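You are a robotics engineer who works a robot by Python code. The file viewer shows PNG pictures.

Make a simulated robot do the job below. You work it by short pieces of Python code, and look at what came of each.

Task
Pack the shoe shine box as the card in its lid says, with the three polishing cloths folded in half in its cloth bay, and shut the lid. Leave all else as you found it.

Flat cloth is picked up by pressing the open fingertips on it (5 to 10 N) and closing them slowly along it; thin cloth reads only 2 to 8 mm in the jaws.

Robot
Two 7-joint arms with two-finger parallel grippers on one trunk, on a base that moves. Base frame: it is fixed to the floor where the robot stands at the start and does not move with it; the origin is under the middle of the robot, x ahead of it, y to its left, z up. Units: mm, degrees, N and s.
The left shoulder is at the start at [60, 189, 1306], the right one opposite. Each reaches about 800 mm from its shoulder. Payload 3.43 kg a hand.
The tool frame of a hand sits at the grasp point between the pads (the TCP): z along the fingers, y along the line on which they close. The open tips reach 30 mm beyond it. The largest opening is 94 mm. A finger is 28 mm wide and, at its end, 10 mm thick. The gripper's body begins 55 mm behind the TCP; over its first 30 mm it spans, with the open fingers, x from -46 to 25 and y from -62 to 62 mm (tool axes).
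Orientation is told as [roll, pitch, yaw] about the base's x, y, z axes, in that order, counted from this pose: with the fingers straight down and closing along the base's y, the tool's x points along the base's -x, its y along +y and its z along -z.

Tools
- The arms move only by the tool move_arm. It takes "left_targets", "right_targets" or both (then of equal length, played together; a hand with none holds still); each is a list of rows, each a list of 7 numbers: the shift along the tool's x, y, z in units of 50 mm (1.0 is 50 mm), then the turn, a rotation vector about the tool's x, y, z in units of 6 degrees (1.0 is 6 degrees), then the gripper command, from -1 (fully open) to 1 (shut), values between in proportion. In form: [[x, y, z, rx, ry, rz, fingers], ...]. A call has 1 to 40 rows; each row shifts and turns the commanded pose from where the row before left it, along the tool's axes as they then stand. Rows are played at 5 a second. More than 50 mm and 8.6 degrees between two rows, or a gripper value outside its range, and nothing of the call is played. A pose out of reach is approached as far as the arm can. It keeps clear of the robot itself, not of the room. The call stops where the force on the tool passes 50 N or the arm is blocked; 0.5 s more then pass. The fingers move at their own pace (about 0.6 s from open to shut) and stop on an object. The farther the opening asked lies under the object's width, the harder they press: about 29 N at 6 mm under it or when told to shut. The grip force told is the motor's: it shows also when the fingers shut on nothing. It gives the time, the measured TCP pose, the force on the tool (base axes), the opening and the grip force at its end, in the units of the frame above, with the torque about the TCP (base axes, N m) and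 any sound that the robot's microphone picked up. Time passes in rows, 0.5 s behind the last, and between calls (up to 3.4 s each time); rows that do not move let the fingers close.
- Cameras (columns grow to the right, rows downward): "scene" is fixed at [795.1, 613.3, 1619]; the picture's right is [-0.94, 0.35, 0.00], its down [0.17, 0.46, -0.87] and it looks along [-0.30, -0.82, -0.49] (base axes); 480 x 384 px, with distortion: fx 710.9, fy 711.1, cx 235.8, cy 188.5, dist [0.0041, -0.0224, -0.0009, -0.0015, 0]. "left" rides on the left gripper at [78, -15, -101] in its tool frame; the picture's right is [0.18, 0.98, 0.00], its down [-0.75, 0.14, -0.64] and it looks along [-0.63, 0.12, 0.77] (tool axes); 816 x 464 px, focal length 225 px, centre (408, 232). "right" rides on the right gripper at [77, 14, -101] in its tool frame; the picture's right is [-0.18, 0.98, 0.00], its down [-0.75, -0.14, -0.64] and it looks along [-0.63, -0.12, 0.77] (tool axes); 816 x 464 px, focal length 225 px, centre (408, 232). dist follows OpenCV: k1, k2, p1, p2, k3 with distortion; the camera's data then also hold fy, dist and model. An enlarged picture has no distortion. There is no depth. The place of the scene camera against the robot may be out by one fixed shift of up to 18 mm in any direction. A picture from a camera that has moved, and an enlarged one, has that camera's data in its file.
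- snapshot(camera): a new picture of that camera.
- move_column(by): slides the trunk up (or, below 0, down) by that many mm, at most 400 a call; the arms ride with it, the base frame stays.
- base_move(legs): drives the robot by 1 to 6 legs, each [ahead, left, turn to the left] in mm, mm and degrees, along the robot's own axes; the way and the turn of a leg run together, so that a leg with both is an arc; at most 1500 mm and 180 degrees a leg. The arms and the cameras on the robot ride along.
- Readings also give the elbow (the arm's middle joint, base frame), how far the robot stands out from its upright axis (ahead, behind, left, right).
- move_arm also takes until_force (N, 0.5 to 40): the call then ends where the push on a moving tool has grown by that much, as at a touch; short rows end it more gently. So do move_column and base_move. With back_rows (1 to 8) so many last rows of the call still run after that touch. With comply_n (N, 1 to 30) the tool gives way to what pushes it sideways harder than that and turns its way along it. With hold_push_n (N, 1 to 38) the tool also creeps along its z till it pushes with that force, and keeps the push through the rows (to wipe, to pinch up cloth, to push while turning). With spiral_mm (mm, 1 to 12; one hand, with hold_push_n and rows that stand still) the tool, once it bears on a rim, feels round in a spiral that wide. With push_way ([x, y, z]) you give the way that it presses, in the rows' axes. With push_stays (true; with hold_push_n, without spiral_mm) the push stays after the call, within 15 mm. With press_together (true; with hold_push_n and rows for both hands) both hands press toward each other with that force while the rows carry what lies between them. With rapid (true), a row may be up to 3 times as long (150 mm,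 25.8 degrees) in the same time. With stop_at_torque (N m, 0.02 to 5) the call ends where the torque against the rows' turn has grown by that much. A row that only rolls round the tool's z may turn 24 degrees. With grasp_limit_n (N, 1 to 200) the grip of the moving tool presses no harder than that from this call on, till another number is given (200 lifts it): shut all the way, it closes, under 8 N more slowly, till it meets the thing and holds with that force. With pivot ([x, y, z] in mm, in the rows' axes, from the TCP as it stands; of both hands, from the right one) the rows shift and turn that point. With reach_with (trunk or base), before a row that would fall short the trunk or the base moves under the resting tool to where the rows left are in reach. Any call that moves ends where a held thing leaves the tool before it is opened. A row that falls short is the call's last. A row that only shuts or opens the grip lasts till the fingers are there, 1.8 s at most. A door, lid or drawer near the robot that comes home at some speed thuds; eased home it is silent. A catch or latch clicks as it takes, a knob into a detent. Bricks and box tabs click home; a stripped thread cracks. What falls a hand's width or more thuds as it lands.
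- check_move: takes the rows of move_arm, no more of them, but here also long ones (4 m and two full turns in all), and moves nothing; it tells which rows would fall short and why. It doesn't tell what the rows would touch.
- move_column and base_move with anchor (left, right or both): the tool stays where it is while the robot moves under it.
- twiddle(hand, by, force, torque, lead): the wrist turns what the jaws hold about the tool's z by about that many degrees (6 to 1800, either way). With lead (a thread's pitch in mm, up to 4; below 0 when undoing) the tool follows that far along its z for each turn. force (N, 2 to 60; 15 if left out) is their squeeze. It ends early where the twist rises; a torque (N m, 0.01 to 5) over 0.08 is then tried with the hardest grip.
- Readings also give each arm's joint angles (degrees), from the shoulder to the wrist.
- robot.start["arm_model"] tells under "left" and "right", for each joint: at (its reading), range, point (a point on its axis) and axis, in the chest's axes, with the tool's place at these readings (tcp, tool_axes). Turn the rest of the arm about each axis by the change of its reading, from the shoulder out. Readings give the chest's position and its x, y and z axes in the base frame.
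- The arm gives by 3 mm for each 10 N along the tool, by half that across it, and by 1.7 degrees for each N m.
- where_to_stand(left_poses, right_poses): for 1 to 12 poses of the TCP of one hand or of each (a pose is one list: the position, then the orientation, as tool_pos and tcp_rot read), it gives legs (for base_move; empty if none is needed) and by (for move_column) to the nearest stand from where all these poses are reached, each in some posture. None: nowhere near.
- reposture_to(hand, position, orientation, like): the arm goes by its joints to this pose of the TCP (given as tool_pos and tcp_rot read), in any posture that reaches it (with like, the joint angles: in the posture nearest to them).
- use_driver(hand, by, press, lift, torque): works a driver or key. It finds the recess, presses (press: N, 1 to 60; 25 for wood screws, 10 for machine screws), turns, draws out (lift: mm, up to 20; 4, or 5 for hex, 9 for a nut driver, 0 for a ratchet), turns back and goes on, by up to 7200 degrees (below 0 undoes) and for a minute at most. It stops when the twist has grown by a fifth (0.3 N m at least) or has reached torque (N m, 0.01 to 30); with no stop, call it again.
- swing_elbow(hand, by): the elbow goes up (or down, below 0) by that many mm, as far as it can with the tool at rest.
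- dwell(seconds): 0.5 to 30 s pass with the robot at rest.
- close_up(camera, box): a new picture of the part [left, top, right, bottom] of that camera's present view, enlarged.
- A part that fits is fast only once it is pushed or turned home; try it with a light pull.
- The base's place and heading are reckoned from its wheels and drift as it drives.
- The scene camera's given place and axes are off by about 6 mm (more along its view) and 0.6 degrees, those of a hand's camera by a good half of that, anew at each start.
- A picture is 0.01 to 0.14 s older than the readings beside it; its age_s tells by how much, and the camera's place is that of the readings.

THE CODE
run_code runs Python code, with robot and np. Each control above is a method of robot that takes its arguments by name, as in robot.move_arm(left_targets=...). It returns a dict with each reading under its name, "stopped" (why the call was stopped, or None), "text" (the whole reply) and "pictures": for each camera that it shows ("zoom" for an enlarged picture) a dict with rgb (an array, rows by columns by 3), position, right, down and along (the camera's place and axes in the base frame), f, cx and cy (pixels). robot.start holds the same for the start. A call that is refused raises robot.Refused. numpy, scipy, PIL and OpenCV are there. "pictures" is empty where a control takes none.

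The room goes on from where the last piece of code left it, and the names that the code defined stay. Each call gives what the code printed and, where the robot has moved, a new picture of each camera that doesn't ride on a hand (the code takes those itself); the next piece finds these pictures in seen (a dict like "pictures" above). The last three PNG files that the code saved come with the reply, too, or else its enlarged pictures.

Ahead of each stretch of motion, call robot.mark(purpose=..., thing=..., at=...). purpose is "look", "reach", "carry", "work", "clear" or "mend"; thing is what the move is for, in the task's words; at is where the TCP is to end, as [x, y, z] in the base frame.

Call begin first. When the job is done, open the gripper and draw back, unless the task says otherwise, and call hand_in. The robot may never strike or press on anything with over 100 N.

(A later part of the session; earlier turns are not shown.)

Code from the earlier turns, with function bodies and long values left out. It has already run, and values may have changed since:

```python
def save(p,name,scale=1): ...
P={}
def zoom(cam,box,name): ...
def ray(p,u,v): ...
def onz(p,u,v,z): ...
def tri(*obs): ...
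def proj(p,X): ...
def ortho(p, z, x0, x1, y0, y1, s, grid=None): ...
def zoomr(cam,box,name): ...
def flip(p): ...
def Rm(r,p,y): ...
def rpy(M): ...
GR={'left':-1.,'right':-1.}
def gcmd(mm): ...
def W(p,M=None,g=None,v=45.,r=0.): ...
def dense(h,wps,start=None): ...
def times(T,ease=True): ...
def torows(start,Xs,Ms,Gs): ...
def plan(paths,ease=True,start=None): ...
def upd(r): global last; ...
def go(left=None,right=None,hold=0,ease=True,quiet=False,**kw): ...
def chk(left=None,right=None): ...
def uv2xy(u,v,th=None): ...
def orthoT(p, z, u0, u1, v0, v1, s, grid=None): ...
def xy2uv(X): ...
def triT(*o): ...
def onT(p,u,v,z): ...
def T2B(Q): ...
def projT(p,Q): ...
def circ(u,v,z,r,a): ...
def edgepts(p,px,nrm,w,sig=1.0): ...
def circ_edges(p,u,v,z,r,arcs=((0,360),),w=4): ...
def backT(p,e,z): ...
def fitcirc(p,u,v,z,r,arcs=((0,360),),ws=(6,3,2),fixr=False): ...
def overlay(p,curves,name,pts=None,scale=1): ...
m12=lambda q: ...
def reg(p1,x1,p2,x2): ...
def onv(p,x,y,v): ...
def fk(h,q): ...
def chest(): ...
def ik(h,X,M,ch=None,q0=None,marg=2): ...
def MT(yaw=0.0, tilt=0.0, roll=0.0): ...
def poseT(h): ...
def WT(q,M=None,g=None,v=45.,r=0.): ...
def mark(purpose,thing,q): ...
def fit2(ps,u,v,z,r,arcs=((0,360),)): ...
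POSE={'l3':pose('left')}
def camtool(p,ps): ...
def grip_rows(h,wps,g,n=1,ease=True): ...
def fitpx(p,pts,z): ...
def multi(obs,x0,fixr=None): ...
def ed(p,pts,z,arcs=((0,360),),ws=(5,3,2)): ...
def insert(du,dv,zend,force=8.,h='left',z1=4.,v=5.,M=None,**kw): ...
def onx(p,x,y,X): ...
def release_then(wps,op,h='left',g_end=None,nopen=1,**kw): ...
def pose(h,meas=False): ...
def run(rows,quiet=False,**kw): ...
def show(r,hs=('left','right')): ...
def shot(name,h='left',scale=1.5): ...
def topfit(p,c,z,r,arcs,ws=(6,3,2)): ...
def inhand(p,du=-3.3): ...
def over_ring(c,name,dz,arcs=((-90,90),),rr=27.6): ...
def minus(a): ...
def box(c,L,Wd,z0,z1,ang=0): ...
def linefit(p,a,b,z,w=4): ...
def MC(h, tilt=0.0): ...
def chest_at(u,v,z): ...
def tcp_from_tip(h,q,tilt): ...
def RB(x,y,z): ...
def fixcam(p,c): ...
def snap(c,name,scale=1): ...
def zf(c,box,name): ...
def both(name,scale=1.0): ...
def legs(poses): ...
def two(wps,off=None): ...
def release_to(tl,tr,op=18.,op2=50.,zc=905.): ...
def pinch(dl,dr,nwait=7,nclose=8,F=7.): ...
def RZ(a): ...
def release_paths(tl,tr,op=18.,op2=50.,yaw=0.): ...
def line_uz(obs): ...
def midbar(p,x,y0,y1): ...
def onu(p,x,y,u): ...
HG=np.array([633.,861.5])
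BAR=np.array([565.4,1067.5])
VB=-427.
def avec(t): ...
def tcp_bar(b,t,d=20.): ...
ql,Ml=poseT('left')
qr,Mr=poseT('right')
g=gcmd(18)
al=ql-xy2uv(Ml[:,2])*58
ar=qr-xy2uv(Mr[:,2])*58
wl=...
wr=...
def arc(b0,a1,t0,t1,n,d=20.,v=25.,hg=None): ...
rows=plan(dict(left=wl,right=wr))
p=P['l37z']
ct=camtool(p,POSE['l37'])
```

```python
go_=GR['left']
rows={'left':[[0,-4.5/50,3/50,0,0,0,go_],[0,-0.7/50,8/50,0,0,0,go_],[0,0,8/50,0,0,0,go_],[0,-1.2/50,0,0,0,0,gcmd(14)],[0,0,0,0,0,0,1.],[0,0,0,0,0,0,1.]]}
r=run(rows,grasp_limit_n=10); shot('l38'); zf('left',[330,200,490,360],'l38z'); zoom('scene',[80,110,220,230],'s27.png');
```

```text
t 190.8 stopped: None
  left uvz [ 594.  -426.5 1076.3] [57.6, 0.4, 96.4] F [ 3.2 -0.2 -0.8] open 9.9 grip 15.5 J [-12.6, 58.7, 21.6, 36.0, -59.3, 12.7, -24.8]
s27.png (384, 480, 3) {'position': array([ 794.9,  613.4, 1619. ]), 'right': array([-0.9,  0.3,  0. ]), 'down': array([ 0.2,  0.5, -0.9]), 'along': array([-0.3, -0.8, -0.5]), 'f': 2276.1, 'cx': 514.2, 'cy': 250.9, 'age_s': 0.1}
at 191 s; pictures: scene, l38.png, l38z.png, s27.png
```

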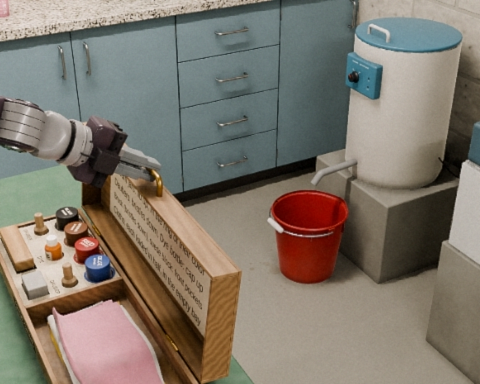

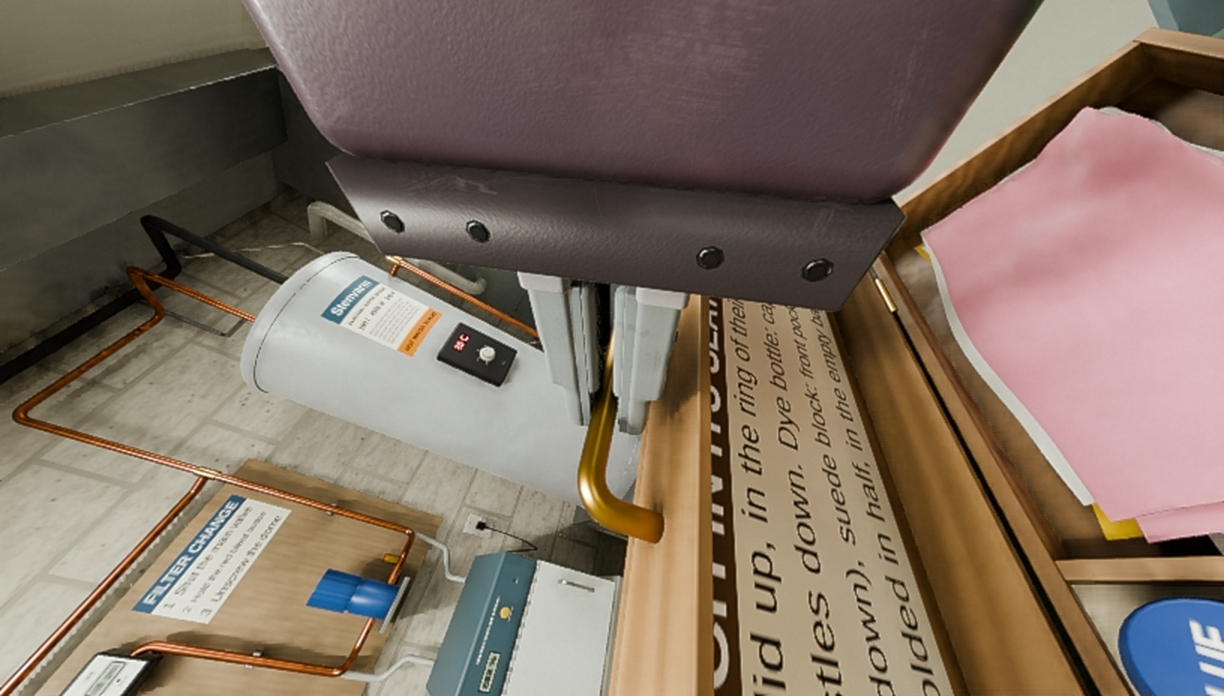

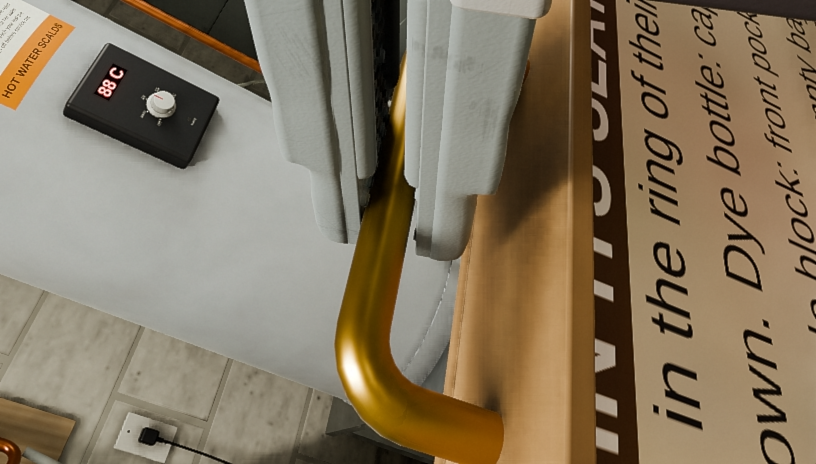

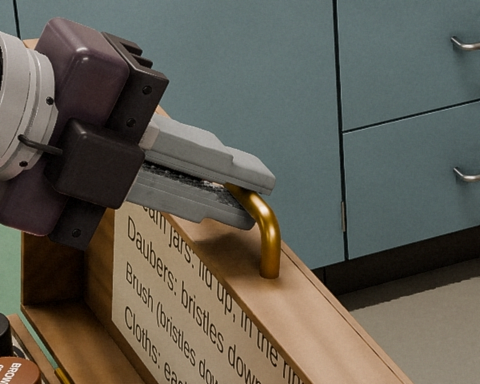

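```python
ct=camtool(P['l38z'],POSE['l38'])
print('bar vs post',onx(ct,362,360,44.),onx(ct,362,360,40.), 'two-view',line_uz([(P['l37z'],414,350),(P['l38z'],376,280),(P['l35h'],300,177),(P['l31h'],260,189)]))
q,M=poseT('left'); DB=20.; b0=(q+DB*xy2uv(M[:,2]))[[0,2]]; HG=np.array([632.,861.5]); print(b0,np.linalg.norm(b0-HG),np.degrees(np.arctan2(*(b0-HG)[::-1])))
VB=q[1]
w1=arc(b0,40.,58,50,16,d=DB,v=20)
mark('work','lid of the shoe shine box',tcp_bar(np.array([844.,888.]),45))
r=go(left=w1); shot('l39'); zf('left',[330,200,490,360],'l38z'); zoom('scene',[0,130,300,384],'s27.png');
```

```text
bar vs post [44.  -1.  10.6] [40.   0.5 23.9] two-view (array([ 577.2, 1067.4]), array([ 0.5, -0.6,  0.6, -0.5]))
[ 577.  1065.7] 211.47003558736432 105.06555319481816
t 194.0 stopped: None
  left uvz [ 811.2 -427.  1012.1] [50.0, 0.1, 96.8] F [3.3 0.4 0.8] open 9.9 grip 15.9 J [-19.7, -1.3, 96.5, 40.8, -105.0, 15.9, 28.8]
s27.png (384, 480, 3) {'position': array([ 794.9,  613.4, 1619. ]), 'right': array([-0.9,  0.3,  0. ]), 'down': array([ 0.2,  0.5, -0.9]), 'along': array([-0.3, -0.8, -0.5]), 'f': 1074.5, 'cx': 369.3, 'cy': 88.2, 'age_s': 0.127}
at 194 s; pictures: scene, l39.png, l38z.png, s27.png
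```

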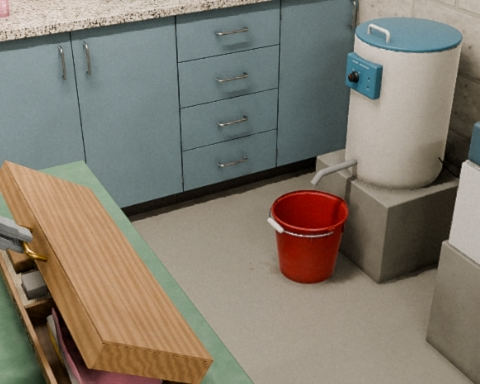

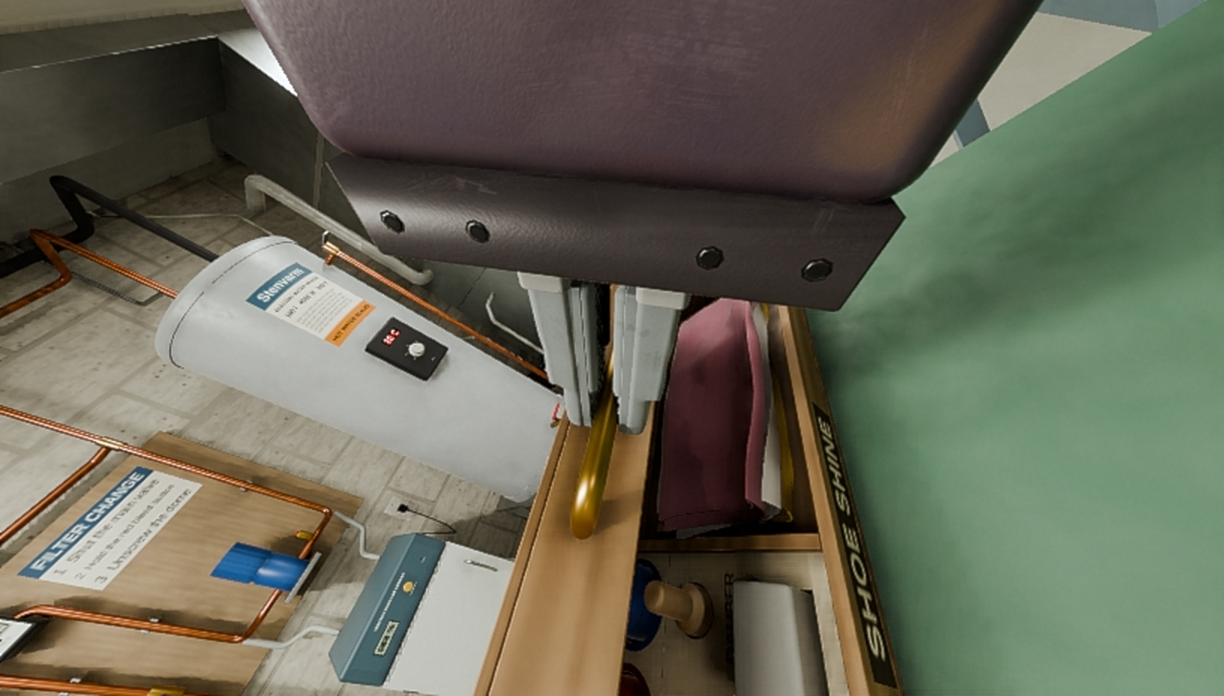

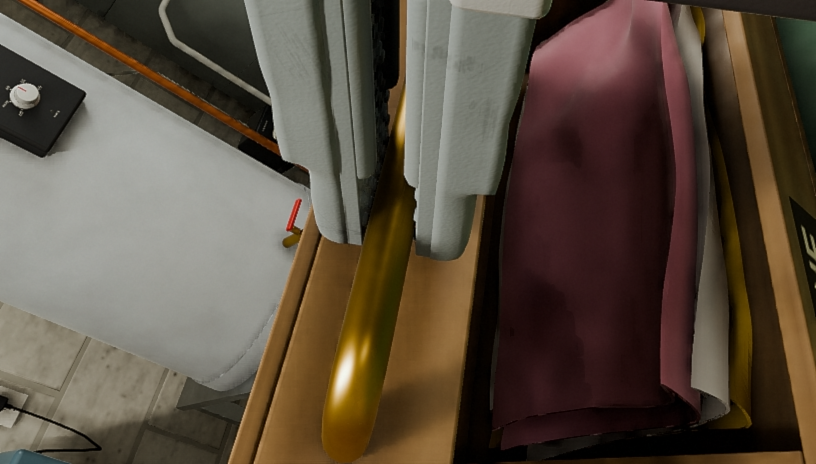

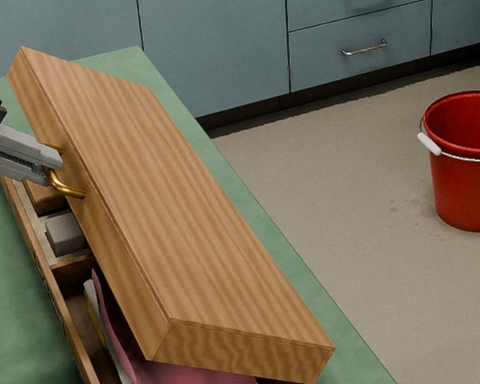

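```python
q,M=poseT('left'); b1=(q+DB*xy2uv(M[:,2]))[[0,2]]; print(b1,np.linalg.norm(b1-HG))
w2=arc(b1,4.,50,46,12,d=DB,v=5)
rows=plan({'left':w2},ease=False); print(len(rows['left'])); c=robot.check_move(left_targets=rows['left']); print(c['text'])
if 'every row' in c['text']:
    r=run(rows,until_force=6)
    q,M=poseT('left'); b=(q+DB*xy2uv(M[:,2]))[[0,2]]; print(b,np.degrees(np.arctan2(*(b-HG)[::-1])))
    both('40',1.3); zoom('scene',[0,130,300,384],'s27.png')
```

```text
[795.9 999.2] 214.0990714432361
27
every row is in reach
t 199.9 stopped: stopped in row 27 (left hand): the force on the tool changed by as much as was asked; the commanded pose now lies on the row's line, as far along as the tool got
  left uvz [ 857.6 -427.2  896.9] [46.2, -0.2, 96.9] F [-0.2 -0.5 -1.9] open 9.9 grip 16.1 J [-21.9, 19.7, 84.4, 54.8, -144.0, 27.7, 73.3]
  > heard: thud
[843.2 883. ] 5.813624554776272
s27.png (384, 480, 3) {'position': array([ 794.9,  613.4, 1619. ]), 'right': array([-0.9,  0.3,  0. ]), 'down': array([ 0.2,  0.5, -0.9]), 'along': array([-0.3, -0.8, -0.5]), 'f': 1074.5, 'cx': 369.3, 'cy': 88.2, 'age_s': 0.097}
at 200 s; pictures: scene, b40.png, s27.png
```

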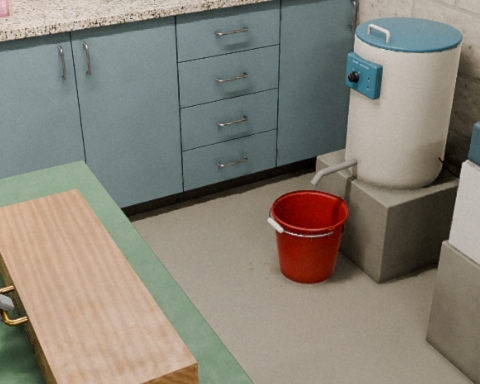

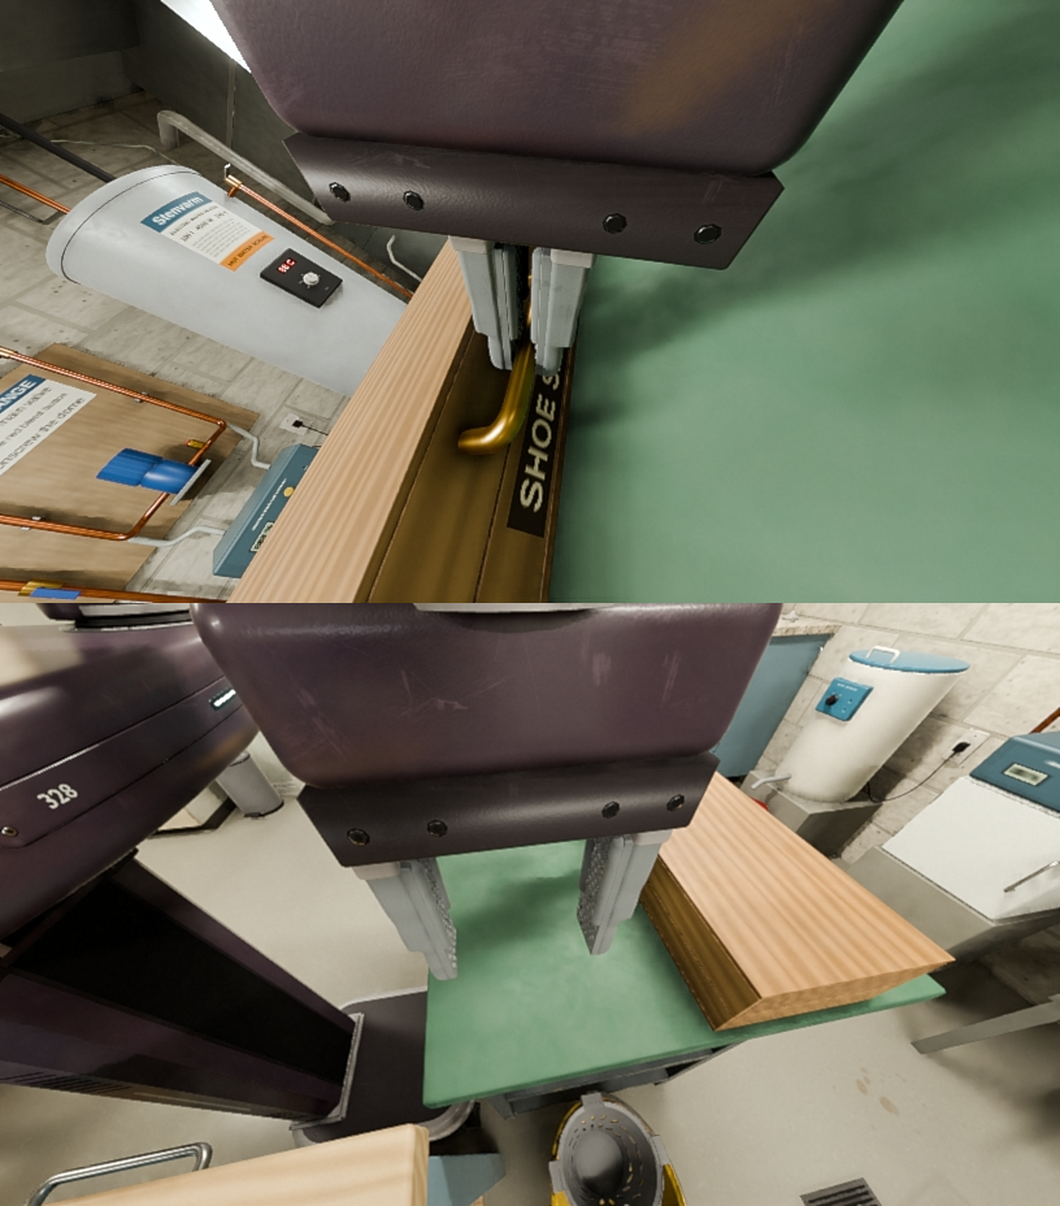

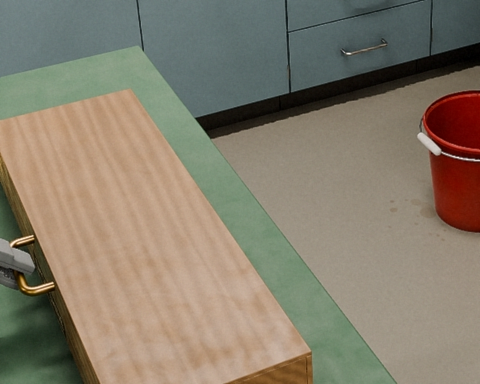

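```python
q,M=poseT('left'); a=q-xy2uv(M[:,2])*55; end=np.array([985.,-440,1010])
mark('clear','lid of the shoe shine box',end)
g=gcmd(26); GR['left']=g
rows=plan({'left':[WT(a,M,g,v=20,r=20),WT(end,M,-1.,v=35)]}); rows['left']=[[0,0,0,0,0,0,g]]+rows['left']
c=robot.check_move(left_targets=rows['left']); print(c['text'])
if 'every row' in c['text']:
    r=run(rows,grasp_limit_n=200); both('41',1.3); zf('right',[480,130,760,350],'zr'); zoom('scene',[0,170,260,384],'s27.png')
```

```text
every row is in reach
t 202.4 stopped: None
  left uvz [ 985.7 -439.8 1009.2] [46.2, 0.3, 96.5] F [ 0.5 -0.3 -0.8] open 94.1 grip 0.1 J [-32.0, -18.8, 79.1, 104.4, -136.2, 34.2, 75.0]
s27.png (384, 480, 3) {'position': array([ 794.9,  613.4, 1619. ]), 'right': array([-0.9,  0.3,  0. ]), 'down': array([ 0.2,  0.5, -0.9]), 'along': array([-0.3, -0.8, -0.5]), 'f': 1275.4, 'cx': 429.4, 'cy': 33.1, 'age_s': 0.072}
at 202 s; pictures: scene, b41.png, zr.png, s27.png
```

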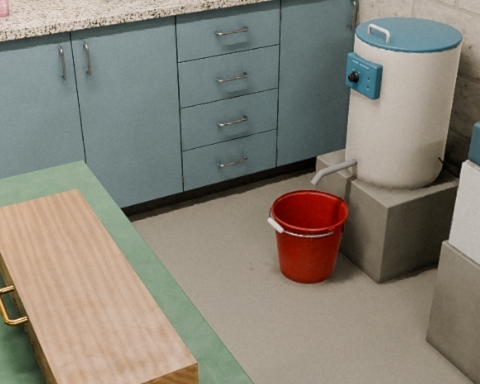

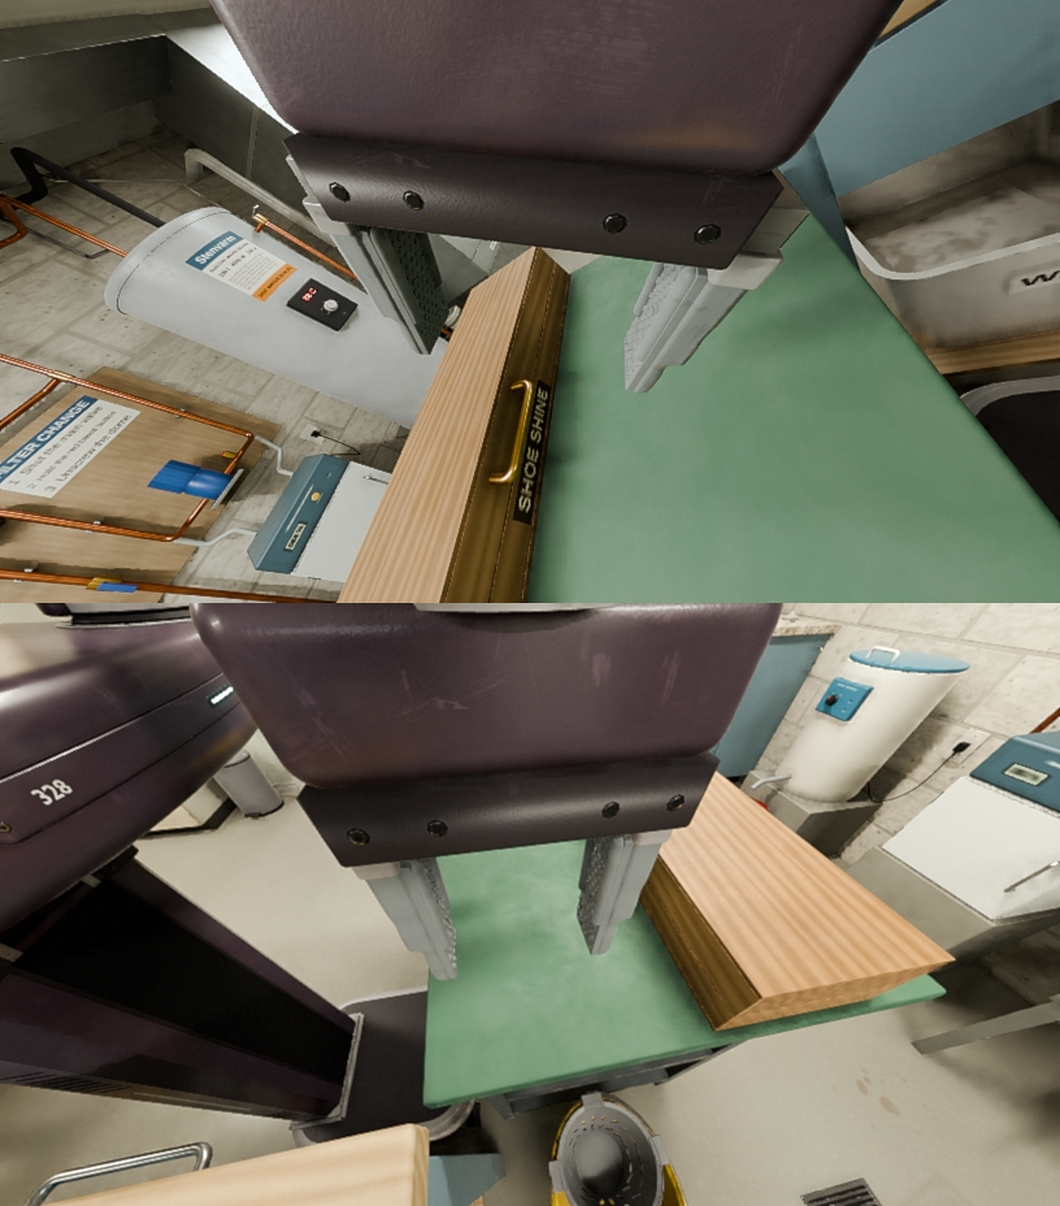

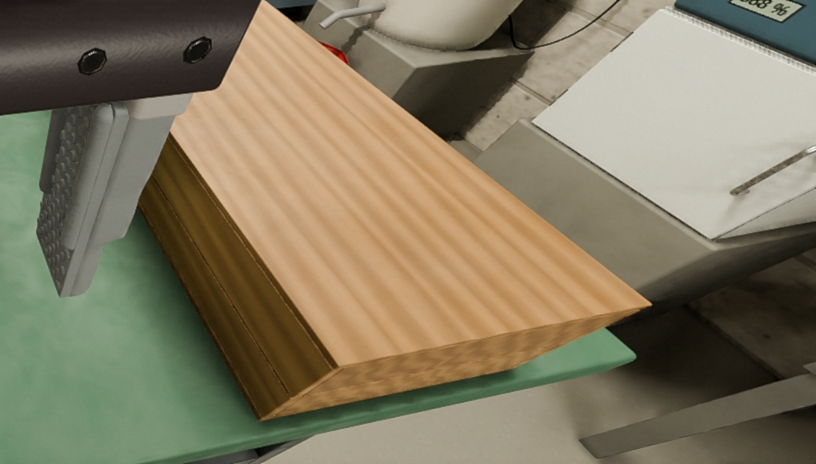

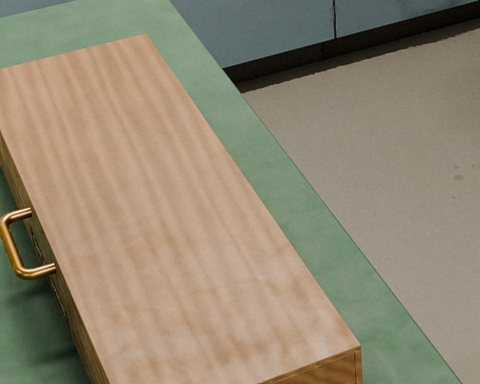

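Request:
hand_in()

```text
Handed in.
```

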